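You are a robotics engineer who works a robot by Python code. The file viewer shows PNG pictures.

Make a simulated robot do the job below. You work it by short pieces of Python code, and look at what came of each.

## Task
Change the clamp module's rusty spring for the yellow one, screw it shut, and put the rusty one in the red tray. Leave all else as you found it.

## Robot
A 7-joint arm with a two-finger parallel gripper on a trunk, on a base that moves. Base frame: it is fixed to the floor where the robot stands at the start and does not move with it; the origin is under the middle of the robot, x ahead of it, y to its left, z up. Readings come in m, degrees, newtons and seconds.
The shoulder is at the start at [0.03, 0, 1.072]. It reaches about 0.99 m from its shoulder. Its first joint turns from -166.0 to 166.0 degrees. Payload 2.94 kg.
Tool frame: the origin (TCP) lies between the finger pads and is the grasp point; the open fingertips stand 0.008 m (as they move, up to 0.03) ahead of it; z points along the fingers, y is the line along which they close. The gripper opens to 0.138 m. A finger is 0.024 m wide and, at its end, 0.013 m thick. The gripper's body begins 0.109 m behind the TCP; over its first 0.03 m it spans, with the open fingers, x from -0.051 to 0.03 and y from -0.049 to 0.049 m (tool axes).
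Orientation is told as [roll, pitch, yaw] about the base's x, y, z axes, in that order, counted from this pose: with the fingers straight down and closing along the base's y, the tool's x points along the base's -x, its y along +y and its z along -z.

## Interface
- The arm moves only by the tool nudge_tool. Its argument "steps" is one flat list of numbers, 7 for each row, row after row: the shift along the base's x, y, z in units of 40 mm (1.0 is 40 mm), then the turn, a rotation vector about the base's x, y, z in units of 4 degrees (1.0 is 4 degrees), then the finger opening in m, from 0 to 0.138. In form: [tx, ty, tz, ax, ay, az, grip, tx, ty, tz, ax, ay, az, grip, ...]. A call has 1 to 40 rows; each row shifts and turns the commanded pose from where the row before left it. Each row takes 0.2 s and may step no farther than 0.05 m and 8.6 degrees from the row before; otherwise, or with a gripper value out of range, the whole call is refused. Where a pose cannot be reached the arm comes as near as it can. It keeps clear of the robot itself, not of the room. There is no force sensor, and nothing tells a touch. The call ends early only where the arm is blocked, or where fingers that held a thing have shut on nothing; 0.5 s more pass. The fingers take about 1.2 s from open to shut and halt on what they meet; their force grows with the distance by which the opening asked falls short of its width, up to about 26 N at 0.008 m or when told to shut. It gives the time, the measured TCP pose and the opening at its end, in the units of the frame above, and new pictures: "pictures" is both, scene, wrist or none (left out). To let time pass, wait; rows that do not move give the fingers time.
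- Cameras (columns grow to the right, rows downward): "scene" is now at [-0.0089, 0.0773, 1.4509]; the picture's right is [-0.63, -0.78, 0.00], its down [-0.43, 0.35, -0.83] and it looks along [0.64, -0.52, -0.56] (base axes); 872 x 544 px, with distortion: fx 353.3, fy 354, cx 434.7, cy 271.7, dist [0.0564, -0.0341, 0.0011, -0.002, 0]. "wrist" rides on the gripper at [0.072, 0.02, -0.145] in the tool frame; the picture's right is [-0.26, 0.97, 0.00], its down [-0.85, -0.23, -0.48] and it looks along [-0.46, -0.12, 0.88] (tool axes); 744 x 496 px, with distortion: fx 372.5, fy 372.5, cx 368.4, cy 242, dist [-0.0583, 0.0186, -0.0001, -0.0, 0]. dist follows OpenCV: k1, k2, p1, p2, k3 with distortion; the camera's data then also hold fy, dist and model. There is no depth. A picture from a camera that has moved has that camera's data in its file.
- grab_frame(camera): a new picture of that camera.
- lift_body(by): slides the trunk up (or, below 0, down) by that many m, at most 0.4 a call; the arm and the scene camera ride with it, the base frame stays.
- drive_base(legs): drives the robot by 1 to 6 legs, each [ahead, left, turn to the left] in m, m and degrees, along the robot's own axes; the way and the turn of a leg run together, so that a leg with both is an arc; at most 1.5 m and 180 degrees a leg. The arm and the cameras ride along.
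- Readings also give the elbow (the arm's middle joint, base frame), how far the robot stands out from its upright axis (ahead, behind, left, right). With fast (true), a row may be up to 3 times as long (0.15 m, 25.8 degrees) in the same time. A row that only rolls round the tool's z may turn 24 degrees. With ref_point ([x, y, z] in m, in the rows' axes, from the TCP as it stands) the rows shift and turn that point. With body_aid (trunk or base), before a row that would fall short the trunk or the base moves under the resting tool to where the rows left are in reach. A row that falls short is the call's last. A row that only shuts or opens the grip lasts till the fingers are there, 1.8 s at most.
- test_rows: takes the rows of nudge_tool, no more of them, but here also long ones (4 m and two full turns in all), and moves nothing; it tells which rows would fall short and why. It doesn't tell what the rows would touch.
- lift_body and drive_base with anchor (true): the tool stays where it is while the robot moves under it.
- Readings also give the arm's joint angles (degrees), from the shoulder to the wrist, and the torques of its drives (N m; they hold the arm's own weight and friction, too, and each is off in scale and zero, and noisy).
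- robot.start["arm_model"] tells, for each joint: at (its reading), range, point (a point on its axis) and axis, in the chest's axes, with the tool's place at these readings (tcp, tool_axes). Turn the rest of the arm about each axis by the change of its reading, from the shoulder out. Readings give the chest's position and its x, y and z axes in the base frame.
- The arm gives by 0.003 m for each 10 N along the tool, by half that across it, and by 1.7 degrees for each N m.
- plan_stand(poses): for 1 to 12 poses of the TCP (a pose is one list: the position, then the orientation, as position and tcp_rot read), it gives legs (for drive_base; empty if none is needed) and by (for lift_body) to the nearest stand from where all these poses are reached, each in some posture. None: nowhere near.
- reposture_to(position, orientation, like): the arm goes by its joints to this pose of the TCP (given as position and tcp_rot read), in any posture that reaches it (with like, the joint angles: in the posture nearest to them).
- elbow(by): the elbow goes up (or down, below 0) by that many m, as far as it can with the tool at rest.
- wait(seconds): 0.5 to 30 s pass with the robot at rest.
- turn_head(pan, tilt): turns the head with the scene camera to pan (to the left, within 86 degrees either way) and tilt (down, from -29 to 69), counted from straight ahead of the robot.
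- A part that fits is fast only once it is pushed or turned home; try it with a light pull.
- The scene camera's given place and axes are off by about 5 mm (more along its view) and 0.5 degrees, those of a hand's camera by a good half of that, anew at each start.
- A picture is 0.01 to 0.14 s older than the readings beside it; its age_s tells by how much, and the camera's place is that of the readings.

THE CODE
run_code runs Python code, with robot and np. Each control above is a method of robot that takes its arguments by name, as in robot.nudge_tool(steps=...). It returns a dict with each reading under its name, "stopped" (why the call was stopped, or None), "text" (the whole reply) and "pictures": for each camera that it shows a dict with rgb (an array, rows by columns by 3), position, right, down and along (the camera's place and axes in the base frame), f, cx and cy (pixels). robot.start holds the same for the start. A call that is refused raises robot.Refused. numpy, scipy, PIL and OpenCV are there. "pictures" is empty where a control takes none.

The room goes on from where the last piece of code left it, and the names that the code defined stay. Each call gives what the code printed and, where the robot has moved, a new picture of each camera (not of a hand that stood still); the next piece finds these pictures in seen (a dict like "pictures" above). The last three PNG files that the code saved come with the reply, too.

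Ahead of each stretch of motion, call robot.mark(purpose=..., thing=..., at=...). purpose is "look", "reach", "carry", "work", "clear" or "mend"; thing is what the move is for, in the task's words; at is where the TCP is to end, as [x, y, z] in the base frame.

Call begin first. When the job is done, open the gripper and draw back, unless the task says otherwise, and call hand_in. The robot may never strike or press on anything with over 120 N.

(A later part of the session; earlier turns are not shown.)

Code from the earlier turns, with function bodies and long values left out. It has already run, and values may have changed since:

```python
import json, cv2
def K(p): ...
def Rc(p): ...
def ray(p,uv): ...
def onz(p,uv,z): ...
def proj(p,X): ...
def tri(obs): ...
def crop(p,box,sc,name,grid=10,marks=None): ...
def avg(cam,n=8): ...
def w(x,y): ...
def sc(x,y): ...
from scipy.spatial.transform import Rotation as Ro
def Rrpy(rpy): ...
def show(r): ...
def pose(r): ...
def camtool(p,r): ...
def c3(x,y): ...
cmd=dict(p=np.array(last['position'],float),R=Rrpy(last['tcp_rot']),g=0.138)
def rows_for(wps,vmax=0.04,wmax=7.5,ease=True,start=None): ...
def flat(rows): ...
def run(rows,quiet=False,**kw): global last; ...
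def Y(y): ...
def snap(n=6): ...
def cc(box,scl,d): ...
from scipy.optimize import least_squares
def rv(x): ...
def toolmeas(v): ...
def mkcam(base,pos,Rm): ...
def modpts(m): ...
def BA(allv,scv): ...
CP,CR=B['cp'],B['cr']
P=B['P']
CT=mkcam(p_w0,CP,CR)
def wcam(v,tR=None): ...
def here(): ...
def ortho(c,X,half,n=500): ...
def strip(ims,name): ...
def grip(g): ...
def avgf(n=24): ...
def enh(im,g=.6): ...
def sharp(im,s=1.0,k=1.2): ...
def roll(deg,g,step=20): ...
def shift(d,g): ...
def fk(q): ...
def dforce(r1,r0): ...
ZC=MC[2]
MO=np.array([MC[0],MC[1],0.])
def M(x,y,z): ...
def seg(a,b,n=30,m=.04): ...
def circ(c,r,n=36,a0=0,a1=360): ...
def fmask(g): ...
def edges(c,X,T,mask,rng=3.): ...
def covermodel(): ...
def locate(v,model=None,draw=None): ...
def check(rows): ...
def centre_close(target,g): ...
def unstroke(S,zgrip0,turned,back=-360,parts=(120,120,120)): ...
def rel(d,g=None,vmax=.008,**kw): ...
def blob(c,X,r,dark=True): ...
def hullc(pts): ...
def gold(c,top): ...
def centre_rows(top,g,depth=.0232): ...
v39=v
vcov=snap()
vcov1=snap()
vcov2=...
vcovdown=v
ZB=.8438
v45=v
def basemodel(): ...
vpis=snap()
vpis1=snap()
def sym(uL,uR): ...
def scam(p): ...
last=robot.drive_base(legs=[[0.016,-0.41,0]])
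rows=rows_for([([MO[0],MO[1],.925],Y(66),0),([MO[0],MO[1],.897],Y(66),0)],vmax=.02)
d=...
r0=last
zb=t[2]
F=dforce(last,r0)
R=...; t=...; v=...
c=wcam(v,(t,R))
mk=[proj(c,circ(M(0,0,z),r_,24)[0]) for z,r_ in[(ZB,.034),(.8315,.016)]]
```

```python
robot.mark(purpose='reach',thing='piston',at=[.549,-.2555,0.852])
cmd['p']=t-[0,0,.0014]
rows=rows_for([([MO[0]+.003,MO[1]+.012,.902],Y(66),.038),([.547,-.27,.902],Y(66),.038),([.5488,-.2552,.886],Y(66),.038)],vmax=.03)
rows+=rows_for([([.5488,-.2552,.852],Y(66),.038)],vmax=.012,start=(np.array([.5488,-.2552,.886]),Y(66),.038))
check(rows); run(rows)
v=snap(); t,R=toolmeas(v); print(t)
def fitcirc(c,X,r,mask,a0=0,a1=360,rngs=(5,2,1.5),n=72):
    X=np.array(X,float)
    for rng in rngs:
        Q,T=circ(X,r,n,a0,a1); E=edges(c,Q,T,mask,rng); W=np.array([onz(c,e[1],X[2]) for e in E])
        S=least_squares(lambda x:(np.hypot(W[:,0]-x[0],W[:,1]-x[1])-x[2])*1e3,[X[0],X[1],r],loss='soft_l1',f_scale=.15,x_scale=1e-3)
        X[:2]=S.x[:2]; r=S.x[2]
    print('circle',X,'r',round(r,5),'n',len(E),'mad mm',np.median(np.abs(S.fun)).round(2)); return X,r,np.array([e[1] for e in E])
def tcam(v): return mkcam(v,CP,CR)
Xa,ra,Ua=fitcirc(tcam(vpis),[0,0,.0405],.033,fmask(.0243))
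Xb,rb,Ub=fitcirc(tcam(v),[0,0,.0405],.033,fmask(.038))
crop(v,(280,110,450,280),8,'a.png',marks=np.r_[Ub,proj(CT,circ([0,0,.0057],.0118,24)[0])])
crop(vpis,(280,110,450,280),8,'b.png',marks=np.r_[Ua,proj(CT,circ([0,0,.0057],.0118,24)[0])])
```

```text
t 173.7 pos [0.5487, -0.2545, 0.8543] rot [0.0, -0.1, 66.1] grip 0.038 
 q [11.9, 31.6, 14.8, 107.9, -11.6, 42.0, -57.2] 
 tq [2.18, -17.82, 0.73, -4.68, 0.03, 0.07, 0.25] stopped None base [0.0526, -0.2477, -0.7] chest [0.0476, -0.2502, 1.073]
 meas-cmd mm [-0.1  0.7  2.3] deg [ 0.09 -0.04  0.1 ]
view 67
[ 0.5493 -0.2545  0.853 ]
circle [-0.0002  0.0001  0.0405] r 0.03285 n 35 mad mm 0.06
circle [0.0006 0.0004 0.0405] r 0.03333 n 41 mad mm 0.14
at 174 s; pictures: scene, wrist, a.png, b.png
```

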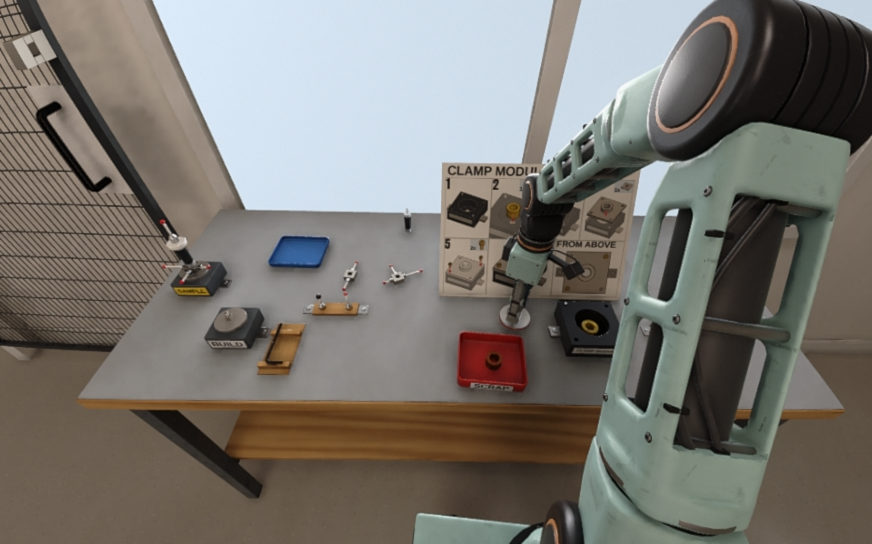

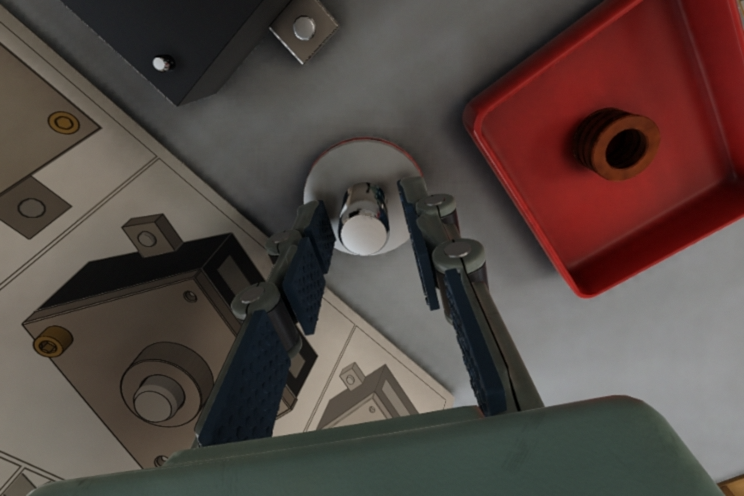

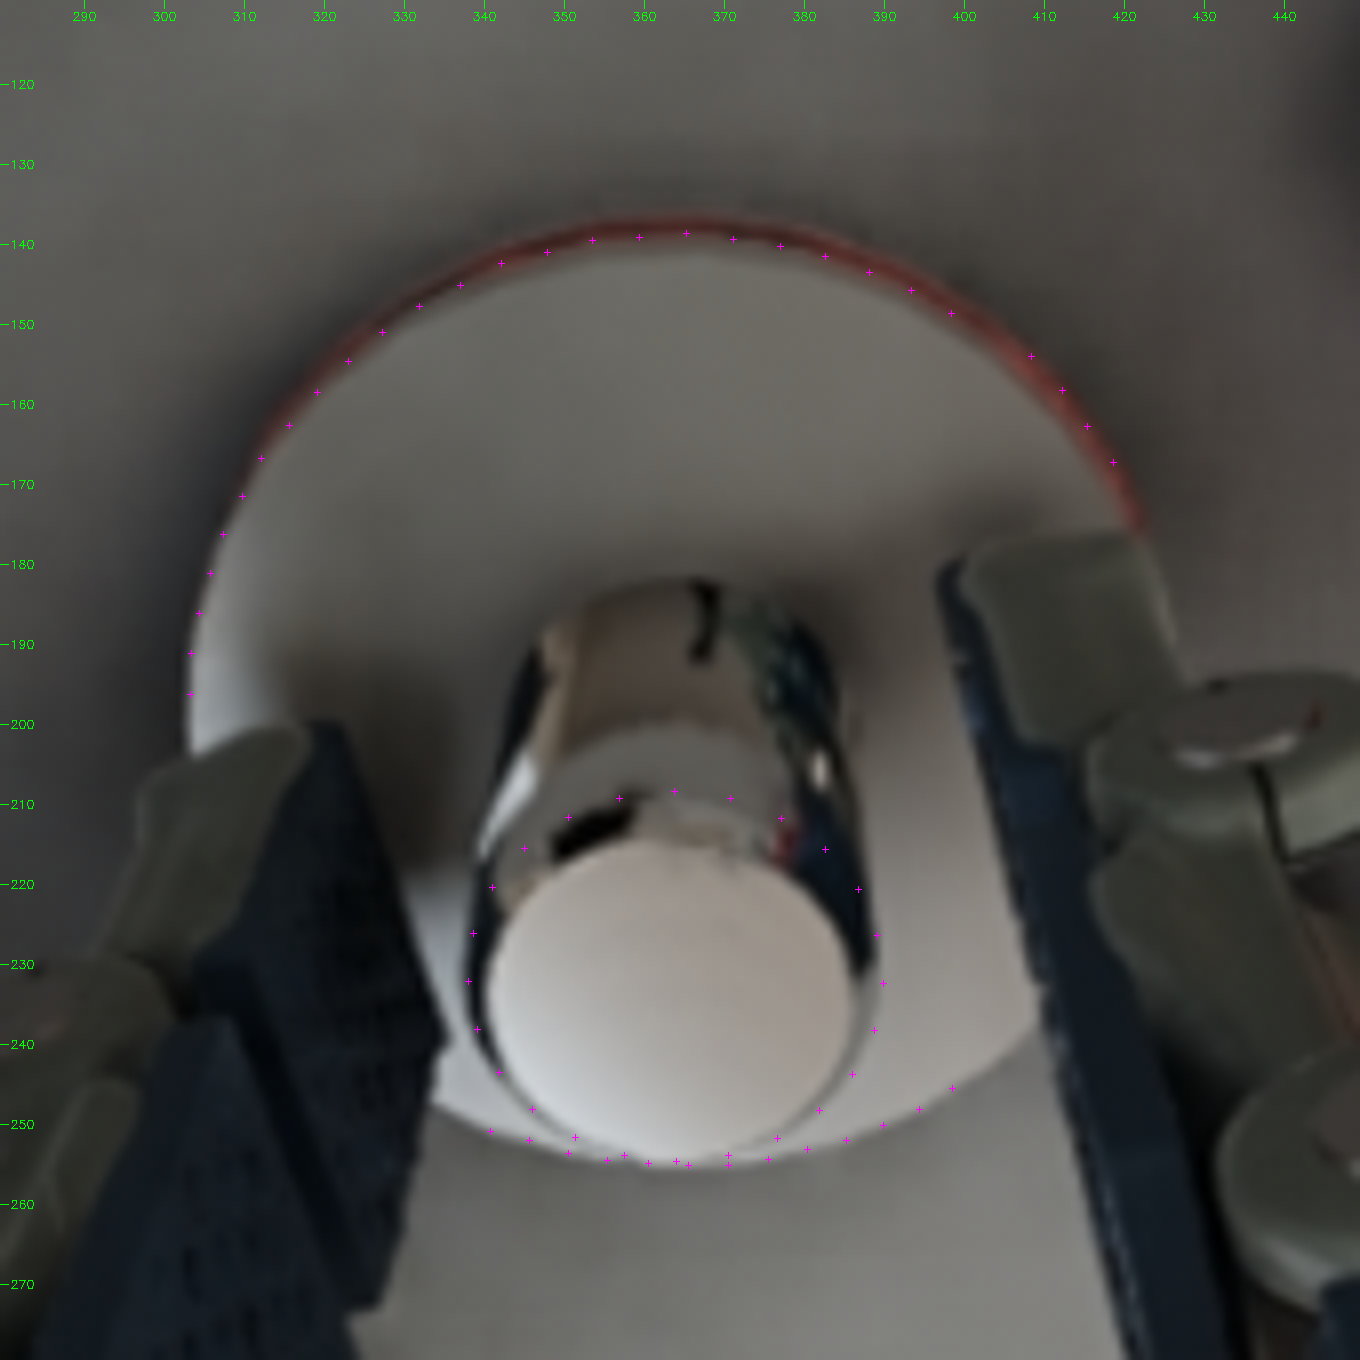

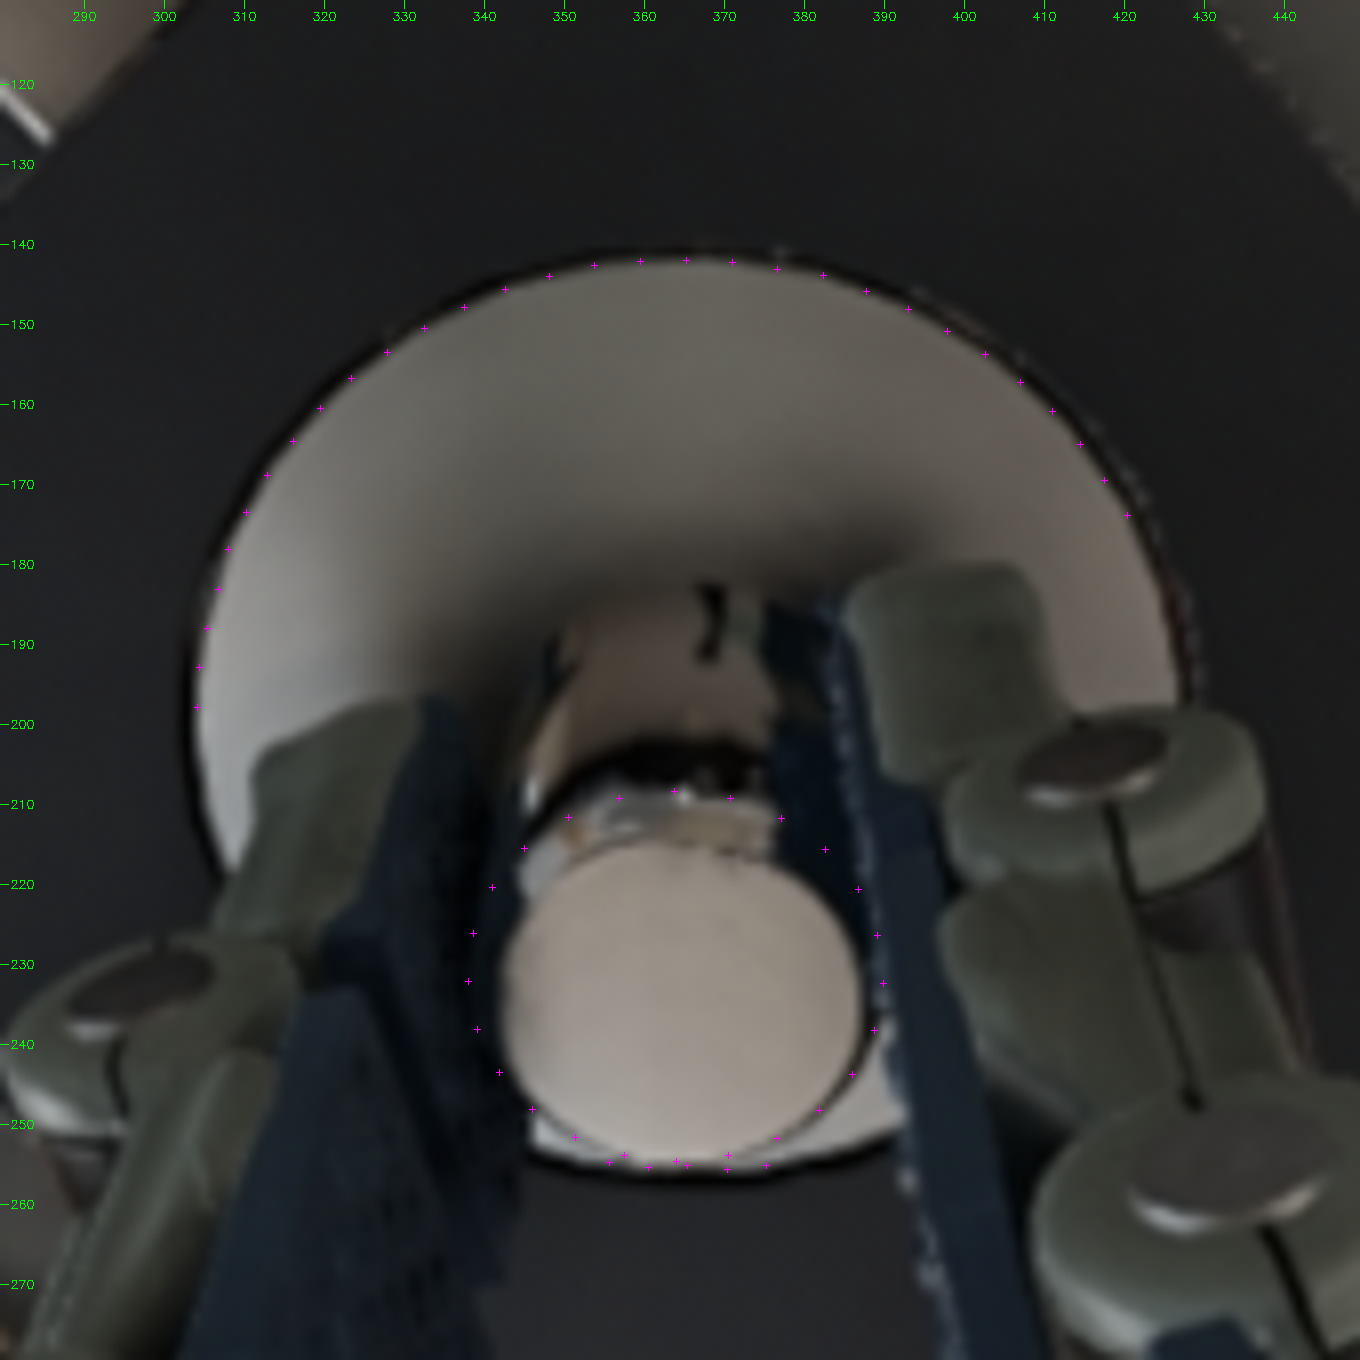

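```python
run(grip(0)); assert last['grip_width']>.02
robot.mark(purpose='carry',thing='piston into the bore',at=[MO[0],MO[1],0.8826])
cmd['p']=np.array([.5493,-.2545,.8525])
rows=rows_for([([.549,-.256,.89],Y(66),0),([.546,-.275,.92],Y(66),0),([MO[0]+.003,MO[1]+.015,.922],Y(66),0),([MO[0],MO[1],.914],Y(66),0)],vmax=.03)
rows+=rows_for([([MO[0],MO[1],.8995],Y(66),0)],vmax=.008,start=(np.array([MO[0],MO[1],.914]),Y(66),0))
check(rows); run(rows)
v=snap(8); t,R=locate(v,basemodel()); c=wcam(v,(t,R))
print('piston bottom - bore',(t+R@np.array([0,0,.0523])-M(0,0,ZB))*1e3, 'ref',(vpis['tR'][0]+vpis['tR'][1]@np.array([0,0,.0405])-M(0,0,ZB))*1e3)
crop(enh(v['rgb'],.7),(280,110,450,280),8,'a.png',marks=np.r_[Ua,proj(CT,circ([0,0,.0057],.0118,24)[0])])
```

```text
t 174.4 pos [0.5488, -0.2545, 0.8542] rot [0.0, -0.1, 66.1] grip 0.024 
 q [11.9, 31.6, 14.8, 107.8, -11.6, 42.0, -57.2] 
 tq [2.13, -18.5, 1.08, -4.52, 0.09, 0.3, 0.27] stopped None base [0.0526, -0.2477, -0.7] chest [0.0476, -0.2502, 1.073]
 meas-cmd mm [0.  0.7 2.2] deg [ 0.09 -0.04  0.1 ]
t 176.9 pos [0.5209, -0.4042, 0.8968] rot [0.0, -0.1, 66.0] grip 0.024 
 q [29.4, 26.5, 13.1, 106.6, -7.9, 47.8, -78.8] 
 tq [2.24, -19.38, 0.85, -6.08, 0.08, 0.15, 0.25] stopped None base [0.0526, -0.2477, -0.7] chest [0.0478, -0.2502, 1.073]
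 meas-cmd mm [-0.2  0.5 -2.7] deg [ 0.09 -0.04  0.  ]
view 68
located [ 0.5206 -0.4049  0.8989] corr mm [-1.23  0.46  2.19] [-0.   -0.   -0.02] n 72 rms px 0.46
piston bottom - bore [-0.4681 -0.1673  2.8042] ref [ 0.2204 -0.1998 -0.4633]
at 177 s; pictures: scene, wrist, a.png
```

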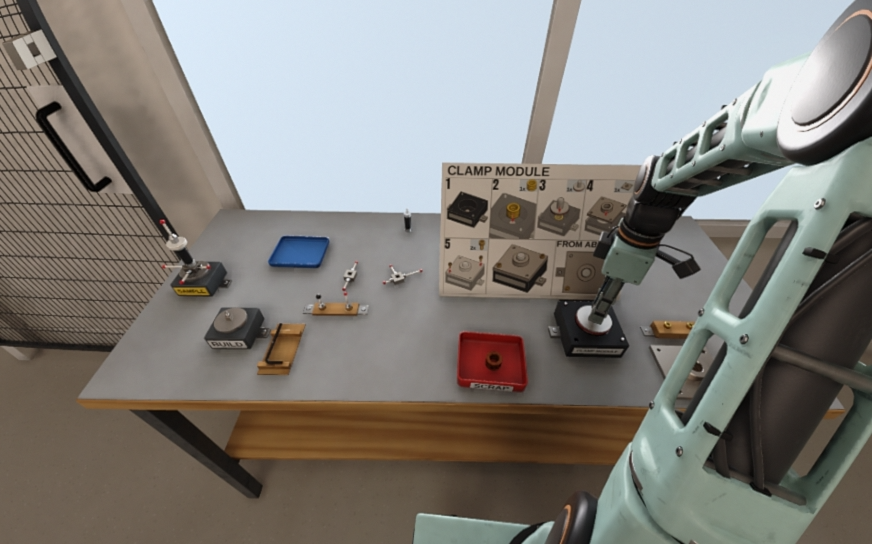

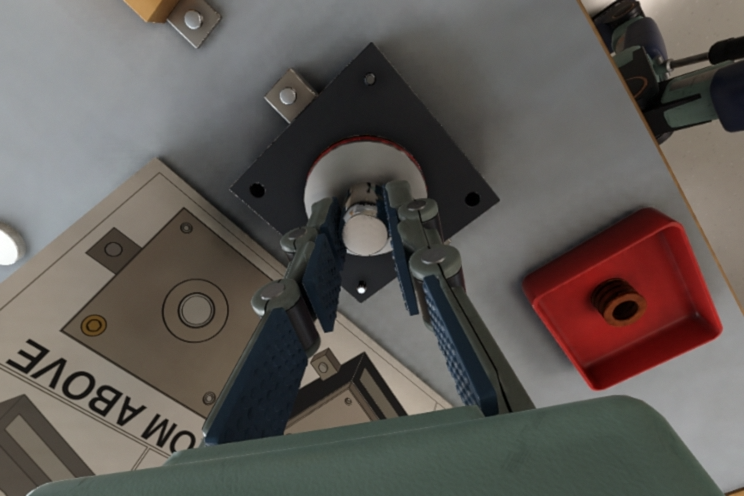

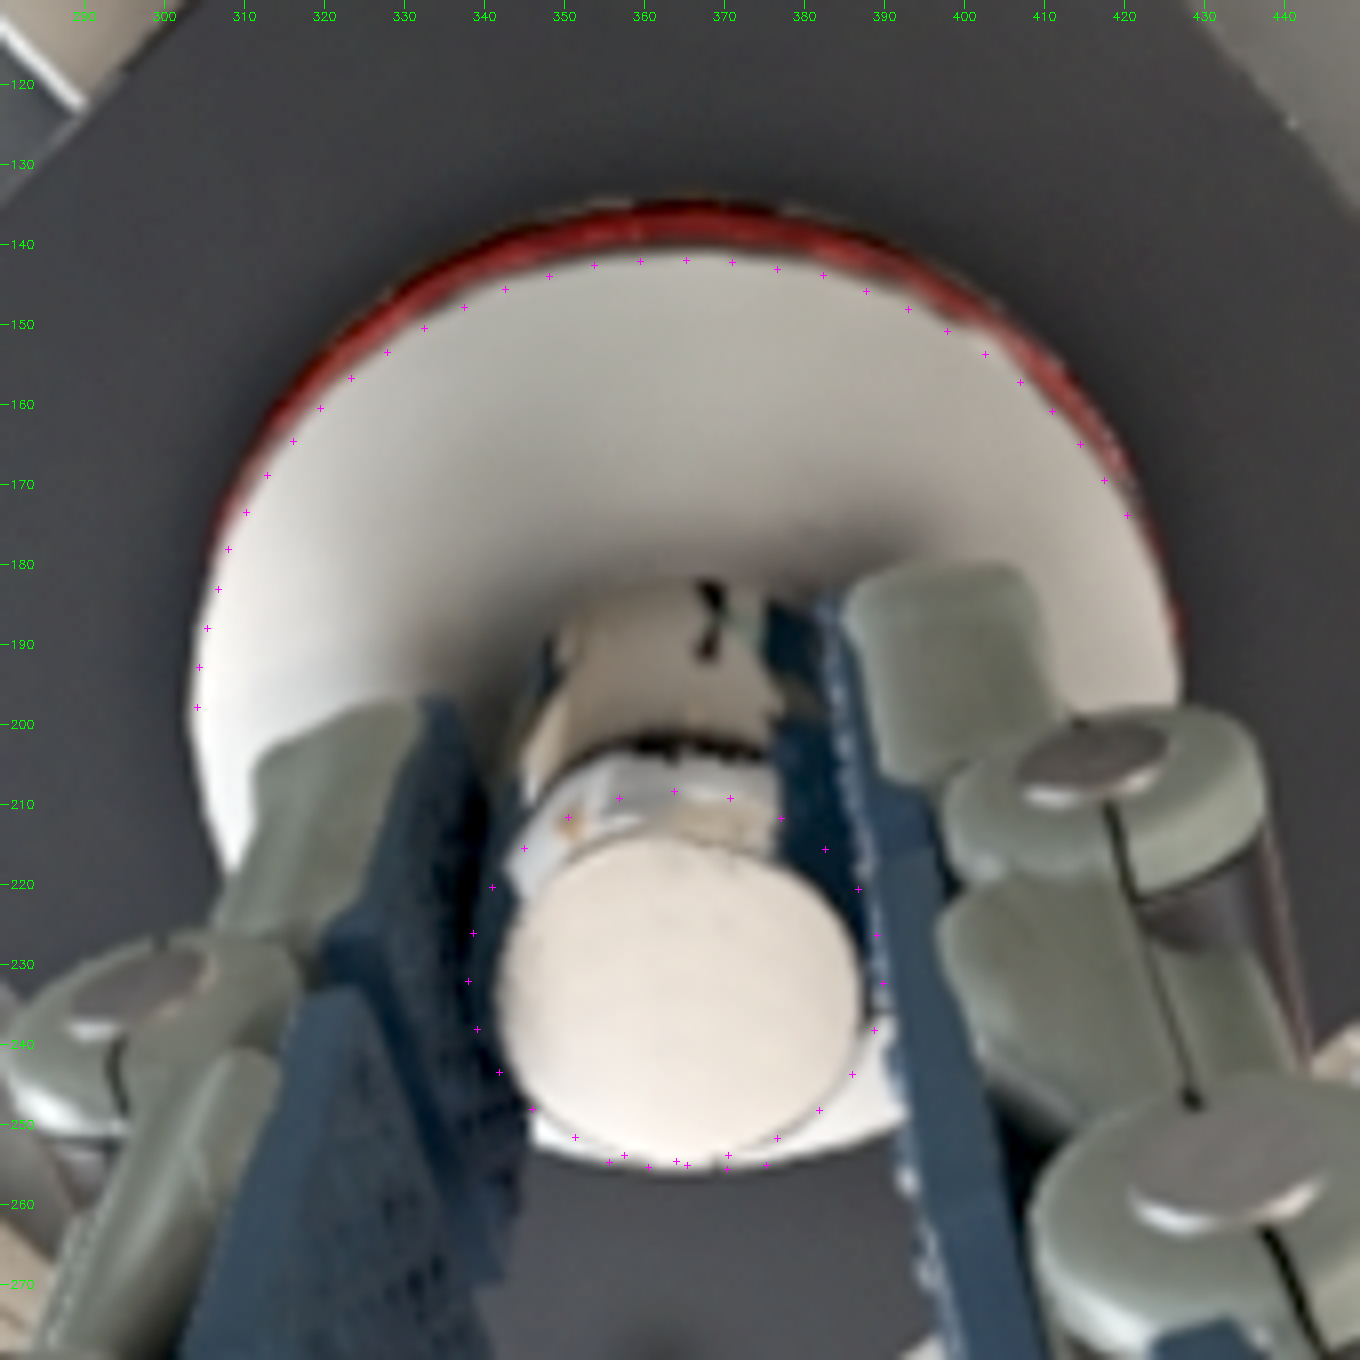

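```python
r0=last
run(shift([.0007,0.0001,-.0008],0)+shift([0,0,-.003],0)+shift([0,0,-.003],0)); F=dforce(last,r0); print(F)
v=snap(4); t,R=locate(v,basemodel())
if F[2]>-5:
    rel([0,0,.8812-t[2]],vmax=.004); F=dforce(last,r0); print(F)
    v=snap(8); t,R=locate(v,basemodel()); print('ref',vpis['tR'][0])
crop(enh(v['rgb'],.7),(280,110,450,280),8,'a.png')
```

```text
t 177.8 pos [0.5222, -0.4056, 0.8915] rot [0.1, 0.1, 66.1] grip 0.024 
 q [29.2, 27.3, 13.0, 106.6, -8.1, 47.1, -78.6] 
 tq [2.0, -18.7, 0.69, -7.03, 0.1, -0.18, 0.24] stopped None base [0.0526, -0.2476, -0.7] chest [0.0478, -0.2502, 1.073]
 meas-cmd mm [ 0.4 -1.  -1.2] deg [-0.05  0.13  0.1 ]
[ 1.2 -0.3 -0.8]
view 69
located [ 0.522  -0.4048  0.8926] corr mm [-0.38  1.    2.34] [ 0.   -0.   -0.05] n 74 rms px 0.62
t 178.9 pos [0.5207, -0.4056, 0.8826] rot [0.0, 0.1, 66.1] grip 0.024 
 q [29.1, 28.2, 12.8, 107.0, -8.5, 45.7, -78.4] 
 tq [2.42, -16.66, 0.4, -4.47, 0.03, -0.17, 0.25] stopped None base [0.0526, -0.2477, -0.7] chest [0.0474, -0.2501, 1.0731]
 meas-cmd mm [-1.1 -1.   1.3] deg [-0.09  0.04  0.1 ]
[ 0.9 -0.5 -7. ]
view 70
located [ 0.5219 -0.4048  0.8835] corr mm [0.26 1.01 1.13] [-0.   -0.01 -0.02] n 73 rms px 0.56
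ref [ 0.5213 -0.4048  0.8838]
at 179 s; pictures: scene, wrist, a.png
```

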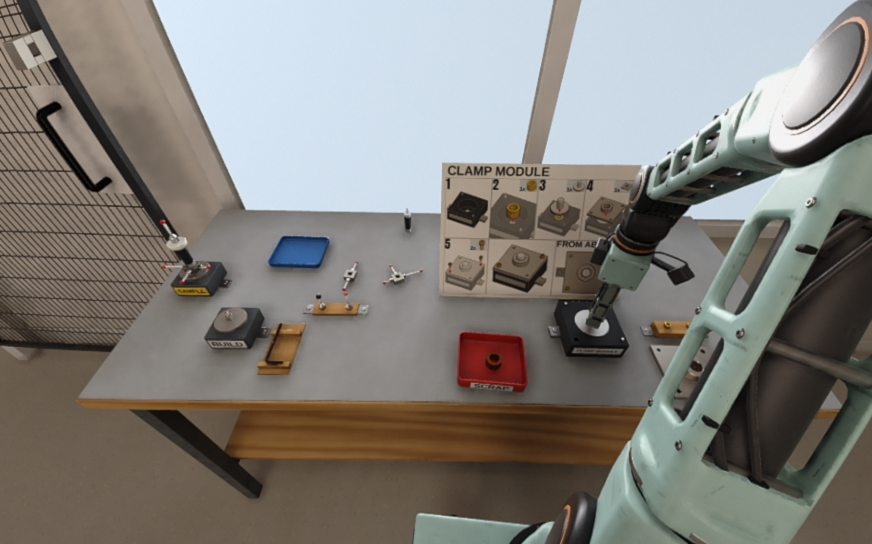

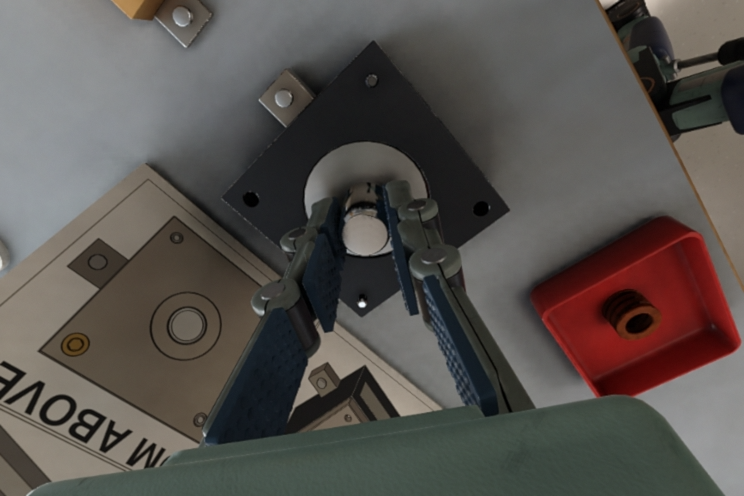

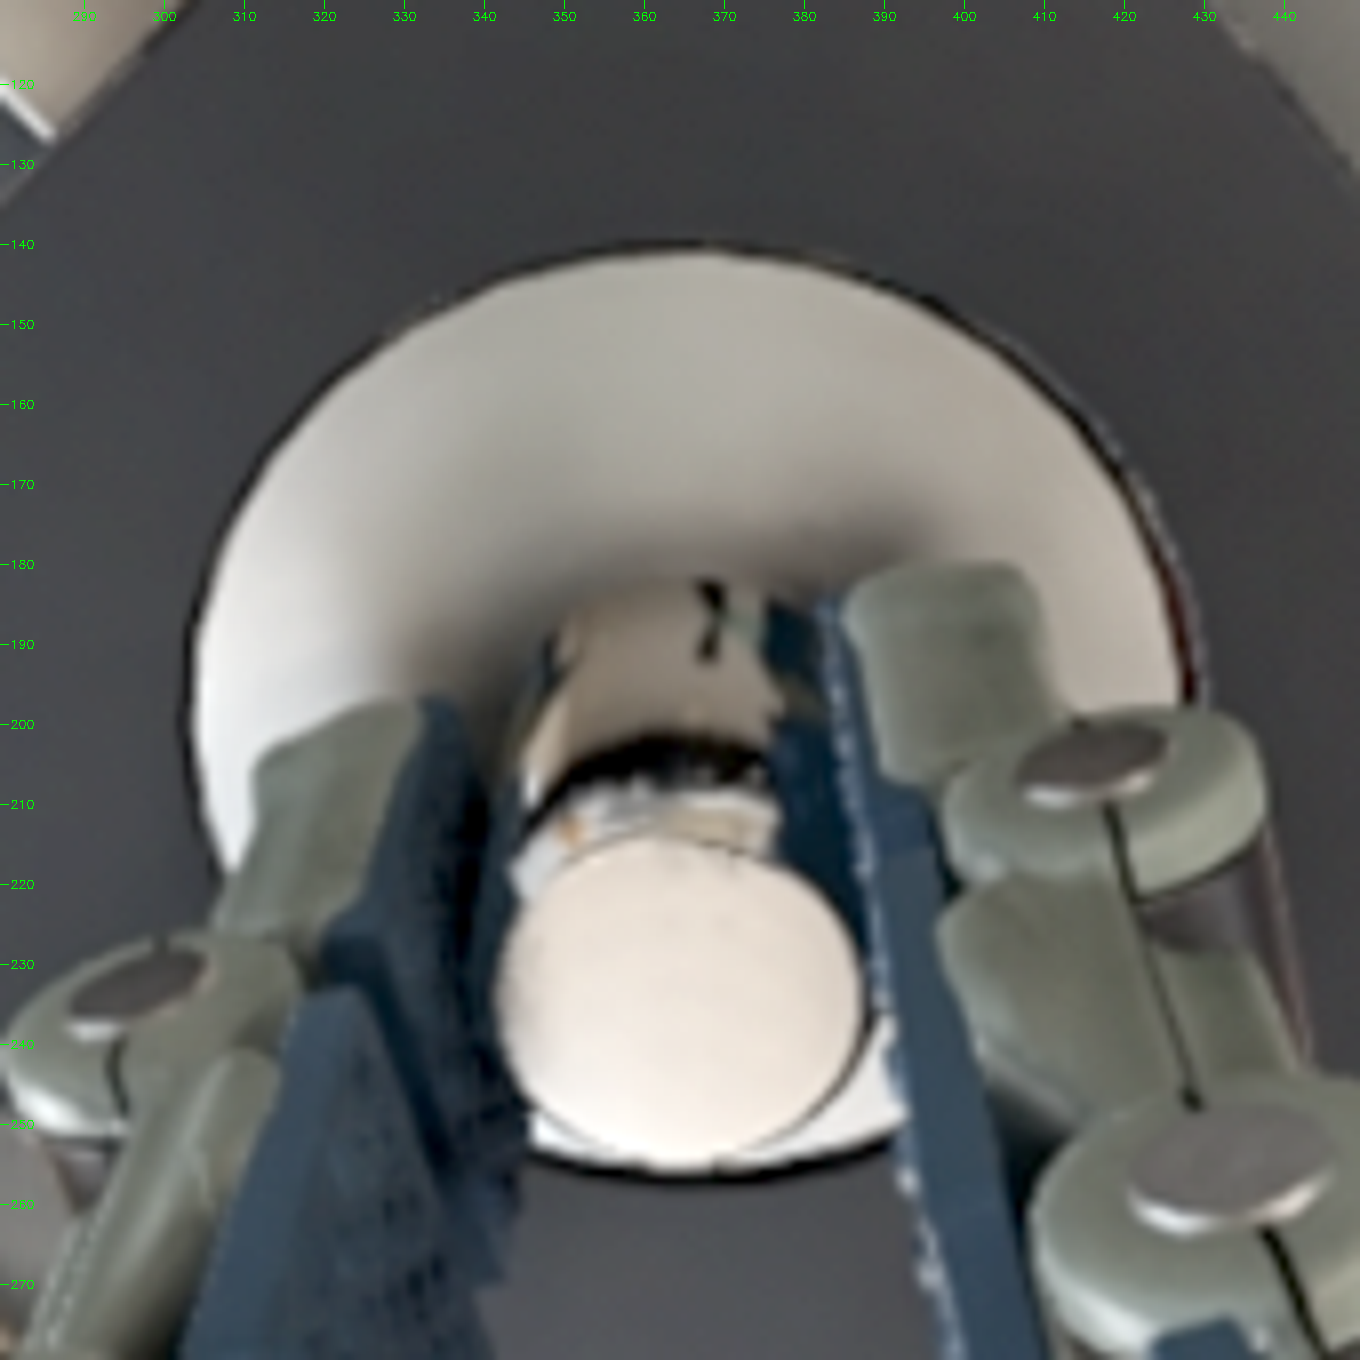

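```python
robot.mark(purpose='clear',thing='piston in the bore',at=[MO[0],MO[1],0.918])
run(shift([-.0004,0,.0018],0)+grip(.04),quiet=True)
cmd['p']=np.array([MO[0],MO[1],.882])
run(rows_for([([MO[0],MO[1],.917],Y(66),.058)],vmax=.02),quiet=True)
vrod=snap(8); t,R=locate(vrod,basemodel()); c=wcam(vrod,(t,R))
ROD,_,U=fitcirc(c,M(0,0,.8795),.0103,np.zeros((496,744)),rngs=(2,1.5)); fitcirc(c,M(0,0,.8433),.033,fmask(.058),rngs=(2,1.5))
crop(vrod,(280,110,450,280),6,'b.png',marks=U)
robot.mark(purpose='reach',thing='cover',at=[.448,-.586,0.840])
rows=rows_for([([MO[0]-.01,MO[1]-.03,.922],Y(66),.058),([.453,-.57,.905],Y(66),.058),([.4478,-.586,.875],Y(66),.058)],vmax=.035)
rows+=rows_for([([.4478,-.586,.8415],Y(66),.058)],vmax=.012,start=(np.array([.4478,-.586,.875]),Y(66),.058))
check(rows); run(rows)
def coverinhand(v,x0=None):
    """cover's top centre and yaw in the tool frame"""
    c=tcam(v); mask=fmask(v['r']['grip_width']); t0,R0_=vcov['tR']; X,T=covermodel(); o=R0_.T@(M(0,0,ZC)-t0); X=(X-t0)@R0_-o; T=T@R0_
    e=np.zeros(6)
    for rng in(6,3,1.5):
        E=edges(c,X@rv(e[3:]).T+o+e[:3],T@rv(e[3:]).T,mask,rng); I=[q[0] for q in E];U=np.array([q[1] for q in E]);N=np.array([q[2] for q in E])
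        f=lambda e:np.r_[((proj(c,X[I]@rv(e[3:]).T+o+e[:3])-U)*N).sum(1)/.6,e[3:5]/np.radians(.1)]
        e=least_squares(f,e,loss='soft_l1',x_scale=1e-3).x
    print('cover in hand vs first grip: mm',(e[:3]*1e3).round(2),'deg',np.degrees(e[3:]).round(2),'n',len(I),'rms',(.6*np.sqrt(np.mean(f(e)[:-2]**2))).round(2)); return o+e[:3],e
coverinhand(vcov); coverinhand(vcov2); coverinhand(vcovdown)
v=snap(); o,e=coverinhand(v)
```

```text
view 71
located [ 0.5207 -0.4061  0.9185] corr mm [-0.84  0.41  1.15] [ 0.    0.   -0.01] n 84 rms px 0.33
circle [ 0.5209 -0.4046  0.8795] r 0.01117 n 56 mad mm 0.17
circle [ 0.5216 -0.4048  0.8433] r 0.03292 n 66 mad mm 0.08
t 183.5 pos [0.4482, -0.5883, 0.8419] rot [0.0, 0.1, 66.1] grip 0.0584 
 q [48.5, 35.9, 8.7, 101.4, -7.4, 43.3, -102.6] 
 tq [2.34, -19.45, 0.33, -5.22, -0.01, 0.06, 0.32] stopped None base [0.0526, -0.2476, -0.7] chest [0.0476, -0.2501, 1.073]
 meas-cmd mm [ 0.4 -2.3  0.4] deg [-0.09  0.04  0.1 ]
cover in hand vs first grip: mm [ 0.02  0.01 -0.08] deg [ 0.04  0.03 -0.04] n 81 rms 0.25
cover in hand vs first grip: mm [-0.01  0.01 -0.02] deg [ 0.04  0.03 -0.05] n 80 rms 0.26
cover in hand vs first grip: mm [-0.09  0.06  0.06] deg [ 0.01 -0.02 -0.05] n 80 rms 0.29
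view 72
cover in hand vs first grip: mm [-1.    1.18  0.74] deg [ 0.06  0.02 -0.03] n 81 rms 0.39
at 183 s; pictures: scene, wrist, b.png
```

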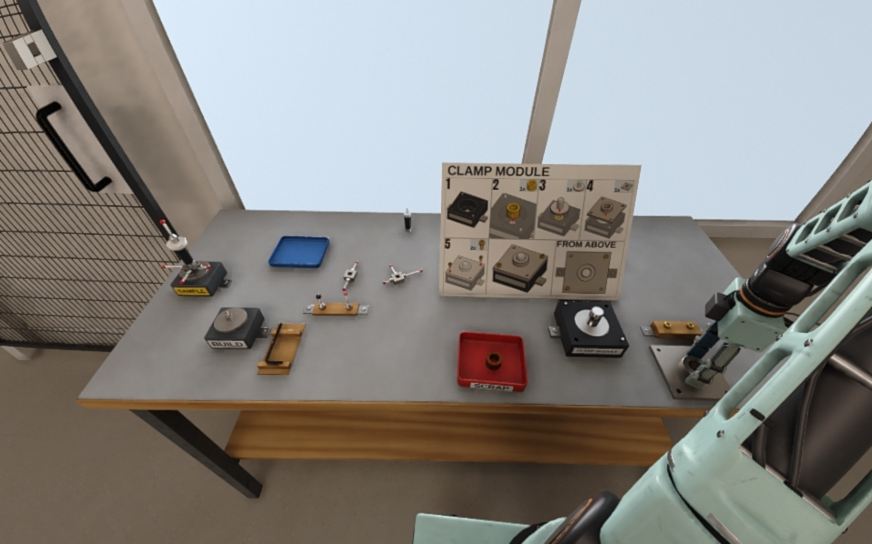

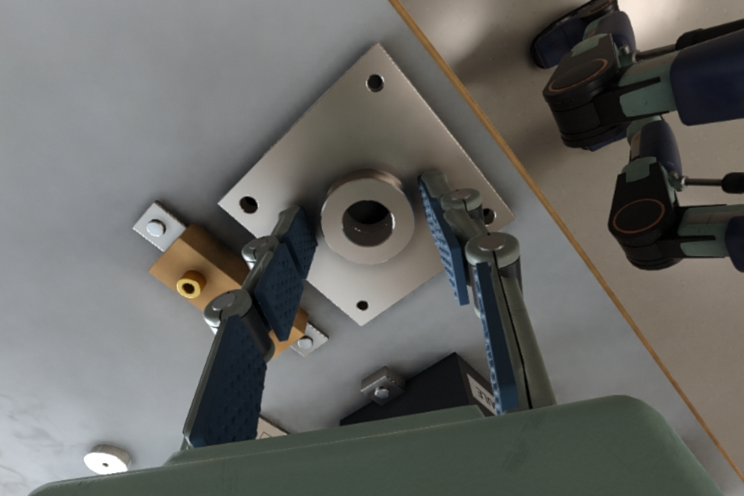

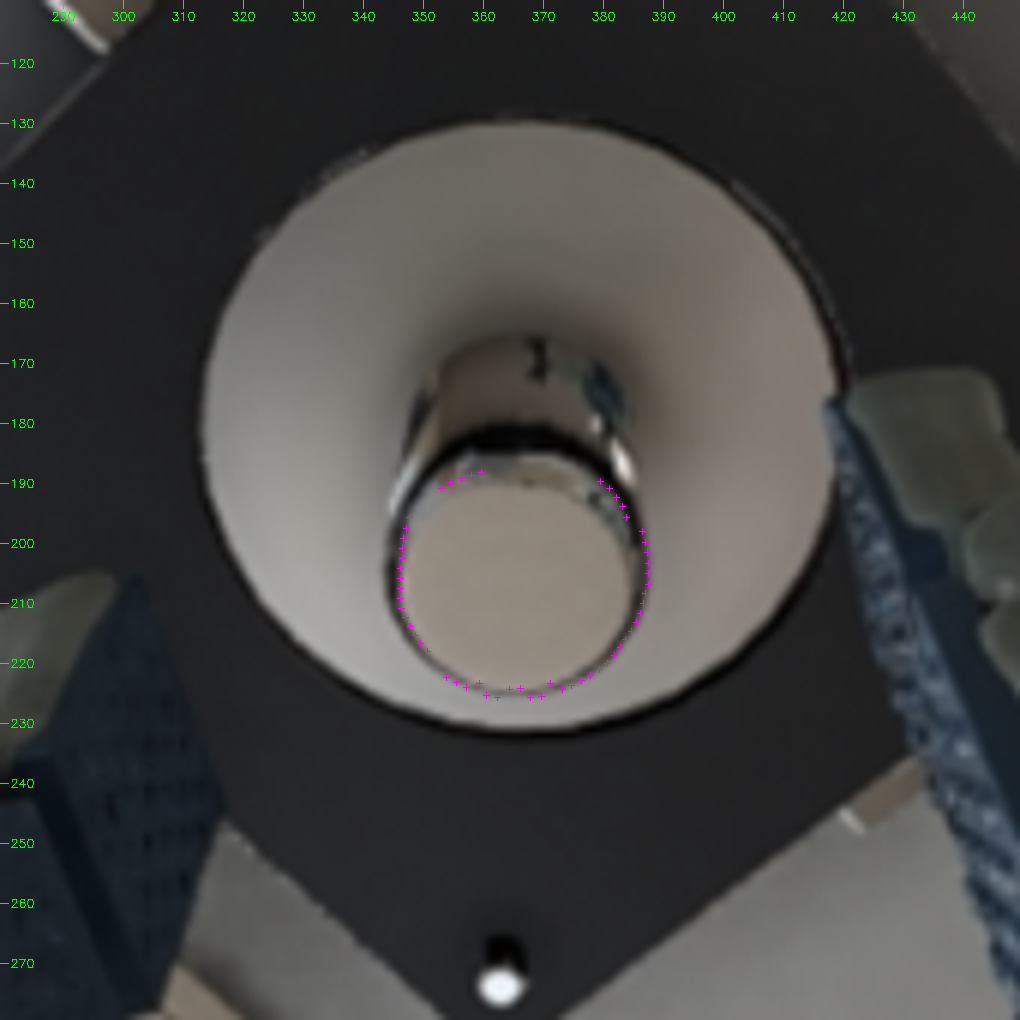

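```python
t,R=toolmeas(v); d=R@e[:3]; print(d)
run(shift(d,.058)+grip(0)); assert last['grip_width']>.04
robot.mark(purpose='carry',thing='cover onto the clamp module',at=[MO[0],MO[1],0.8838])
cmd['p']=here()[0]
rows=rows_for([([.448,-.586,.875],Y(66),0),([.458,-.565,.925],Y(66),0),([.512,-.43,.937],Y(66),0),([MO[0],MO[1],.935],Y(66),0)],vmax=.025)
rows+=rows_for([([MO[0],MO[1],.924],Y(66),0)],vmax=.005,start=(np.array([MO[0],MO[1],.935]),Y(66),0))
check(rows); run(rows)
v=snap(8); o,e=coverinhand(v); print(toolmeas(v)[0])
def gray(v):
    g=cv2.cvtColor(v['rgb'],cv2.COLOR_RGB2GRAY).astype(np.float32)+8; g=g/cv2.GaussianBlur(g,(0,0),8); return np.clip(g*110,0,255).astype(np.uint8)
LK=dict(winSize=(15,15),maxLevel=1,criteria=(3,50,.001),flags=cv2.OPTFLOW_USE_INITIAL_FLOW)
cn=np.cross(np.array([-.0146,.366,0]),np.array([.149,.008,.257]));cn/=np.linalg.norm(cn)
def refpts(vr,regions):
    c=wcam(vr,vr['tR']);U=[];X=[]
    for poly,pl in regions:
        m=np.zeros((496,744),np.uint8);cv2.fillPoly(m,[np.array(poly,np.int32)],255)
        for u in cv2.goodFeaturesToTrack(gray(vr),25 if pl is None else 6,.08,7,mask=m)[:,0]:
            o_,d_=ray(c,u);X.append(onz(c,u,pl) if pl else o_+d_*((np.array([.6225,-.4997,.7997])-o_)@cn)/(d_@cn));U.append(u)
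    return vr,np.array(U,np.float32),np.array(X)
REFS=[refpts(v39,[([(266,92),(296,60),(312,80),(285,110)],.809),([(192,5),(236,10),(208,50),(190,30)],.803),([(175,145),(225,205),(185,330),(170,440),(10,440),(10,295)],None)]),
      refpts(vcov,[([(254,98),(289,62),(306,84),(275,118)],.809),([(172,4),(218,8),(188,50),(168,30)],.803),([(148,156),(205,225),(200,330),(175,440),(10,440),(10,285)],None)])]
def locate2(v,ref=None):
    t0,R0_=toolmeas(v); vr,U0,X=ref or min(REFS,key=lambda r:abs(r[0]['tR'][0][2]-t0[2]))
    g=proj(wcam(v),X).astype(np.float32); U,st,err=cv2.calcOpticalFlowPyrLK(gray(vr),gray(v),U0,g.copy(),**LK)
    ok=(st[:,0]==1)&(np.linalg.norm(U-g,axis=1)<6)
    f=lambda e:np.r_[(proj(wcam(v,(t0+e[:3],rv(e[3:])@R0_)),X[ok])-U[ok]).ravel()/.4,e[:3]/.001,e[3:]/np.radians(.1)]
    e=least_squares(f,np.zeros(6),loss='soft_l1',x_scale=1e-3).x
    print('located2',t0+e[:3],'corr',(e[:3]*1e3).round(2),np.degrees(e[3:]).round(2),'n',ok.sum(),'med px',(.4*np.median(np.abs(f(e)[:-6]))).round(2)); return t0+e[:3],rv(e[3:])@R0_
for vv in(vrod,v45,vpis,vpis1): locate2(vv); print('   base model',vv['tR'][0])
locate2(vcov,REFS[0]); print('   cover model',vcov['tR'][0]); locate2(vcov1); locate2(vcov2)
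def coverpose(v):
    o,e=coverinhand(v); t,R=locate2(v); Rw=R@rv(e[3:])@vcov['tR'][1].T
    off=t+R@o-M(0,0,ZC); print('COVER off mm',(off*1e3).round(2),'rot',Ro.from_matrix(Rw).as_rotvec(degrees=True).round(2)); return off,Ro.from_matrix(Rw).as_rotvec(degrees=True)
off,rot=coverpose(v)
```

```text
[-0.0007  0.0014 -0.0007]
t 184.6 pos [0.4479, -0.5847, 0.841] rot [0.0, 0.1, 66.1] grip 0.0457 
 q [48.3, 35.7, 8.7, 101.8, -7.5, 43.1, -102.4] 
 tq [2.2, -19.55, 0.54, -5.23, 0.04, 0.09, 0.24] stopped None base [0.0526, -0.2477, -0.7] chest [0.0476, -0.2501, 1.073]
 meas-cmd mm [ 0.8 -0.1  0.2] deg [-0.09  0.04  0.1 ]
t 188.3 pos [0.5209, -0.4047, 0.9246] rot [0.0, 0.0, 66.0] grip 0.0457 
 q [30.1, 24.0, 13.9, 105.5, -7.2, 51.4, -79.4] 
 tq [1.81, -21.57, 0.85, -8.63, 0.0, 0.13, 0.3] stopped None base [0.0526, -0.2477, -0.7] chest [0.0486, -0.2486, 1.0736]
 meas-cmd mm [-0.2 -0.   0.6] deg [0. 0. 0.]
view 73
cover in hand vs first grip: mm [1.18 0.02 0.48] deg [0.03 0.02 0.1 ] n 81 rms 0.26
[ 0.5214 -0.4053  0.9231]
located2 [ 0.5208 -0.4061  0.9159] corr [-0.73  0.42 -1.44] [ 0.11  0.03 -0.02] n 37 med px 0.05
   base model [ 0.5207 -0.4061  0.9185]
located2 [ 0.5203 -0.4039  0.9154] corr [-0.55  1.49 -2.34] [0.07 0.02 0.03] n 27 med px 0.04
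   base model [ 0.5202 -0.4039  0.918 ]
located2 [ 0.5212 -0.4048  0.8816] corr [-0.6   1.28 -0.83] [ 0.05  0.02 -0.06] n 37 med px 0.02
   base model [ 0.5213 -0.4048  0.8838]
located2 [ 0.5208 -0.4047  0.8983] corr [-0.88  0.48 -0.05] [ 0.09 -0.   -0.03] n 37 med px 0.15
   base model [ 0.5208 -0.4048  0.9003]
located2 [ 0.5215 -0.4048  0.883 ] corr [-0.09  0.85 -1.43] [-0.06  0.04 -0.02] n 35 med px 0.33
   cover model [ 0.5213 -0.4046  0.8838]
located2 [ 0.5219 -0.4046  0.896 ] corr [-0.23  0.16 -0.8 ] [ 0.03  0.02 -0.09] n 37 med px 0.1
located2 [ 0.522  -0.405   0.9248] corr [-0.4   0.48 -1.1 ] [ 0.11  0.01 -0.06] n 37 med px 0.07
cover in hand vs first grip: mm [1.18 0.02 0.48] deg [0.03 0.02 0.1 ] n 81 rms 0.26
located2 [ 0.5202 -0.4045  0.922 ] corr [-1.16  0.75 -1.13] [ 0.02  0.04 -0.  ] n 37 med px 0.08
COVER off mm [-1.52 -0.95 37.74] rot [-0.04 -0.18 -0.6 ]
at 188 s; pictures: scene, wrist
```

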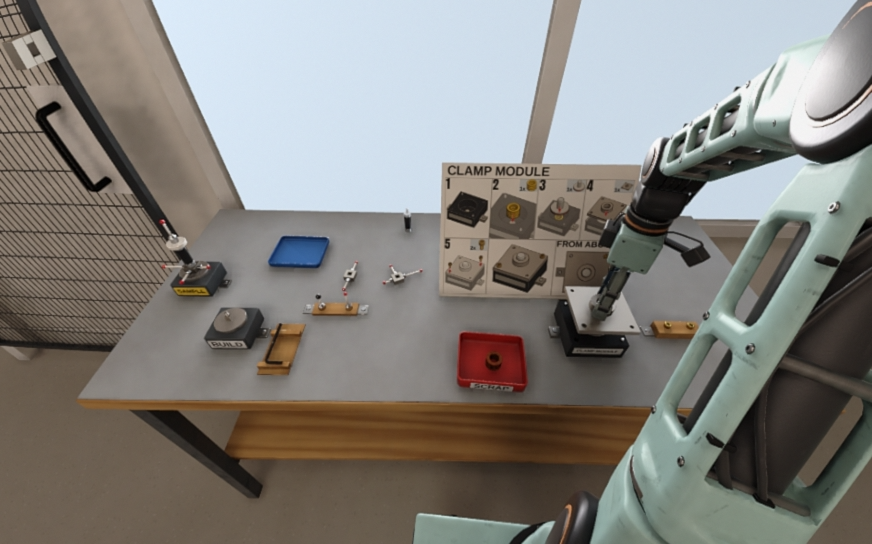

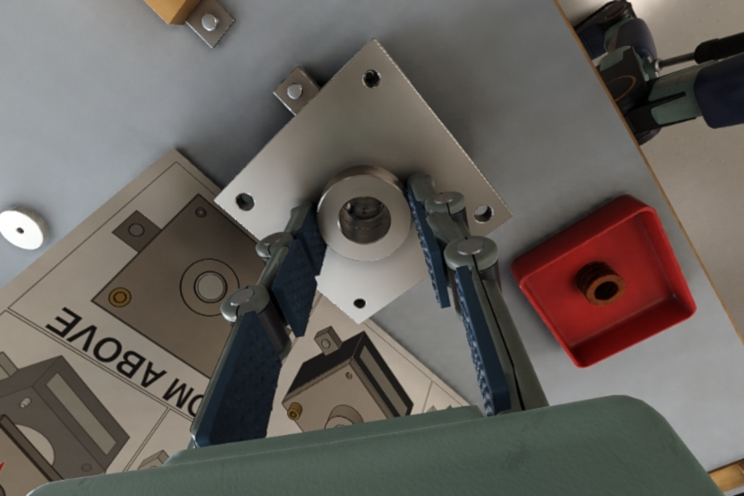

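```python
def fix(off,rot,tgt=(0,0),dz=0,k=1.):
    d=(np.array(tgt)-off[:2])*k
    return [[d[0]/.04,d[1]/.04,dz/.04,-rot[0]/4*k,-rot[1]/4*k,-rot[2]/4*k,0]]
run(fix(off,rot,(.0003,0),-.001)); v=snap(6); off,rot=coverpose(v)
```

```text
t 188.9 pos [0.5209, -0.4034, 0.9222] rot [0.3, 0.0, 66.7] grip 0.0457 
 q [29.9, 24.4, 14.0, 105.0, -7.3, 51.6, -79.6] 
 tq [2.72, -22.86, 1.13, -8.2, 0.16, 0.03, 0.21] stopped None base [0.0526, -0.2477, -0.7] chest [0.0486, -0.2486, 1.0736]
 meas-cmd mm [-2.   0.3 -0.8] deg [0.08 0.09 0.1 ]
view 74
cover in hand vs first grip: mm [1.18 0.04 0.42] deg [0.05 0.04 0.11] n 81 rms 0.28
located2 [ 0.5228 -0.4038  0.9214] corr [ 0.23 -0.34 -0.73] [ 0.09  0.   -0.04] n 37 med px 0.06
COVER off mm [ 0.95 -0.17 37.23] rot [ 0.06 -0.01  0.02]
at 189 s; pictures: scene, wrist
```

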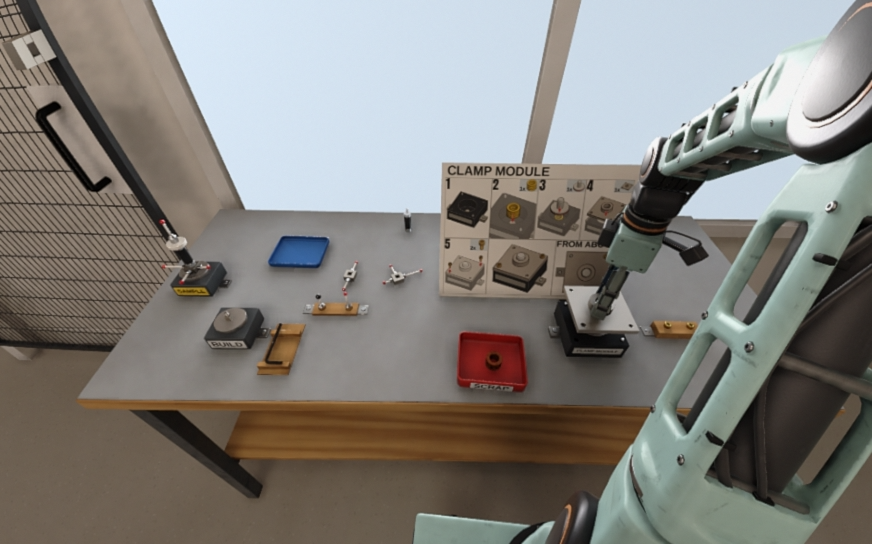

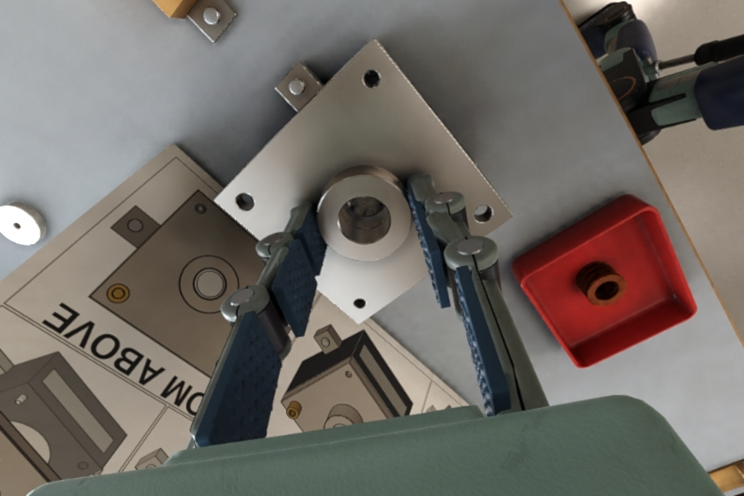

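```python
r0=last
run(shift([-.0005,.0001,-.0015],0)+shift([0,0,-.003],0)*3); F=dforce(last,r0); print(F); v=snap(6); off,rot=coverpose(v)
if F[2]>-5:
    d=-off[:2]*.7; rel([d[0],d[1],.011-off[2]],vmax=.005); F=dforce(last,r0); print(F); v=snap(6); off,rot=coverpose(v)
crop(v,(150,0,600,380),3,'a.png',grid=20)
```

```text
t 190.3 pos [0.5214, -0.404, 0.9118] rot [0.2, 0.0, 66.7] grip 0.0457 
 q [29.8, 25.2, 13.9, 105.8, -7.6, 50.0, -79.4] 
 tq [2.44, -22.42, 0.93, -8.46, 0.14, 0.4, 0.19] stopped None base [0.0526, -0.2476, -0.7] chest [0.0487, -0.2486, 1.0736]
 meas-cmd mm [-1.  -0.4 -0.7] deg [0.05 0.   0.1 ]
[-1.1  0.2  0.8]
view 75
cover in hand vs first grip: mm [1.19 0.   0.54] deg [0.06 0.04 0.15] n 81 rms 0.29
located2 [ 0.5219 -0.4034  0.911 ] corr [-0.3   0.4  -1.22] [ 0.02  0.06 -0.07] n 37 med px 0.07
COVER off mm [ 0.1   0.14 26.69] rot [-0.03 -0.04 -0.12]
t 191.6 pos [0.5217, -0.4034, 0.8981] rot [0.2, -0.1, 66.7] grip 0.0457 
 q [29.7, 26.4, 13.6, 106.8, -8.0, 47.7, -79.1] 
 tq [2.7, -21.31, 0.38, -7.55, -0.16, 0.87, 0.31] stopped None base [0.0526, -0.2476, -0.7] chest [0.0488, -0.2486, 1.0736]
 meas-cmd mm [-0.7  0.3  1.3] deg [ 0.14 -0.04  0.1 ]
[-2.8 -0.6 -0.7]
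view 76
cover in hand vs first grip: mm [ 1.3  -0.04  0.4 ] deg [0.05 0.04 0.08] n 81 rms 0.25
located2 [ 0.521  -0.4032  0.8968] corr [-1.12  0.72 -1.2 ] [-0.    0.04 -0.13] n 37 med px 0.11
COVER off mm [-0.72  0.22 12.66] rot [ 0.02 -0.12 -0.05]
at 192 s; pictures: scene, wrist, a.png
```

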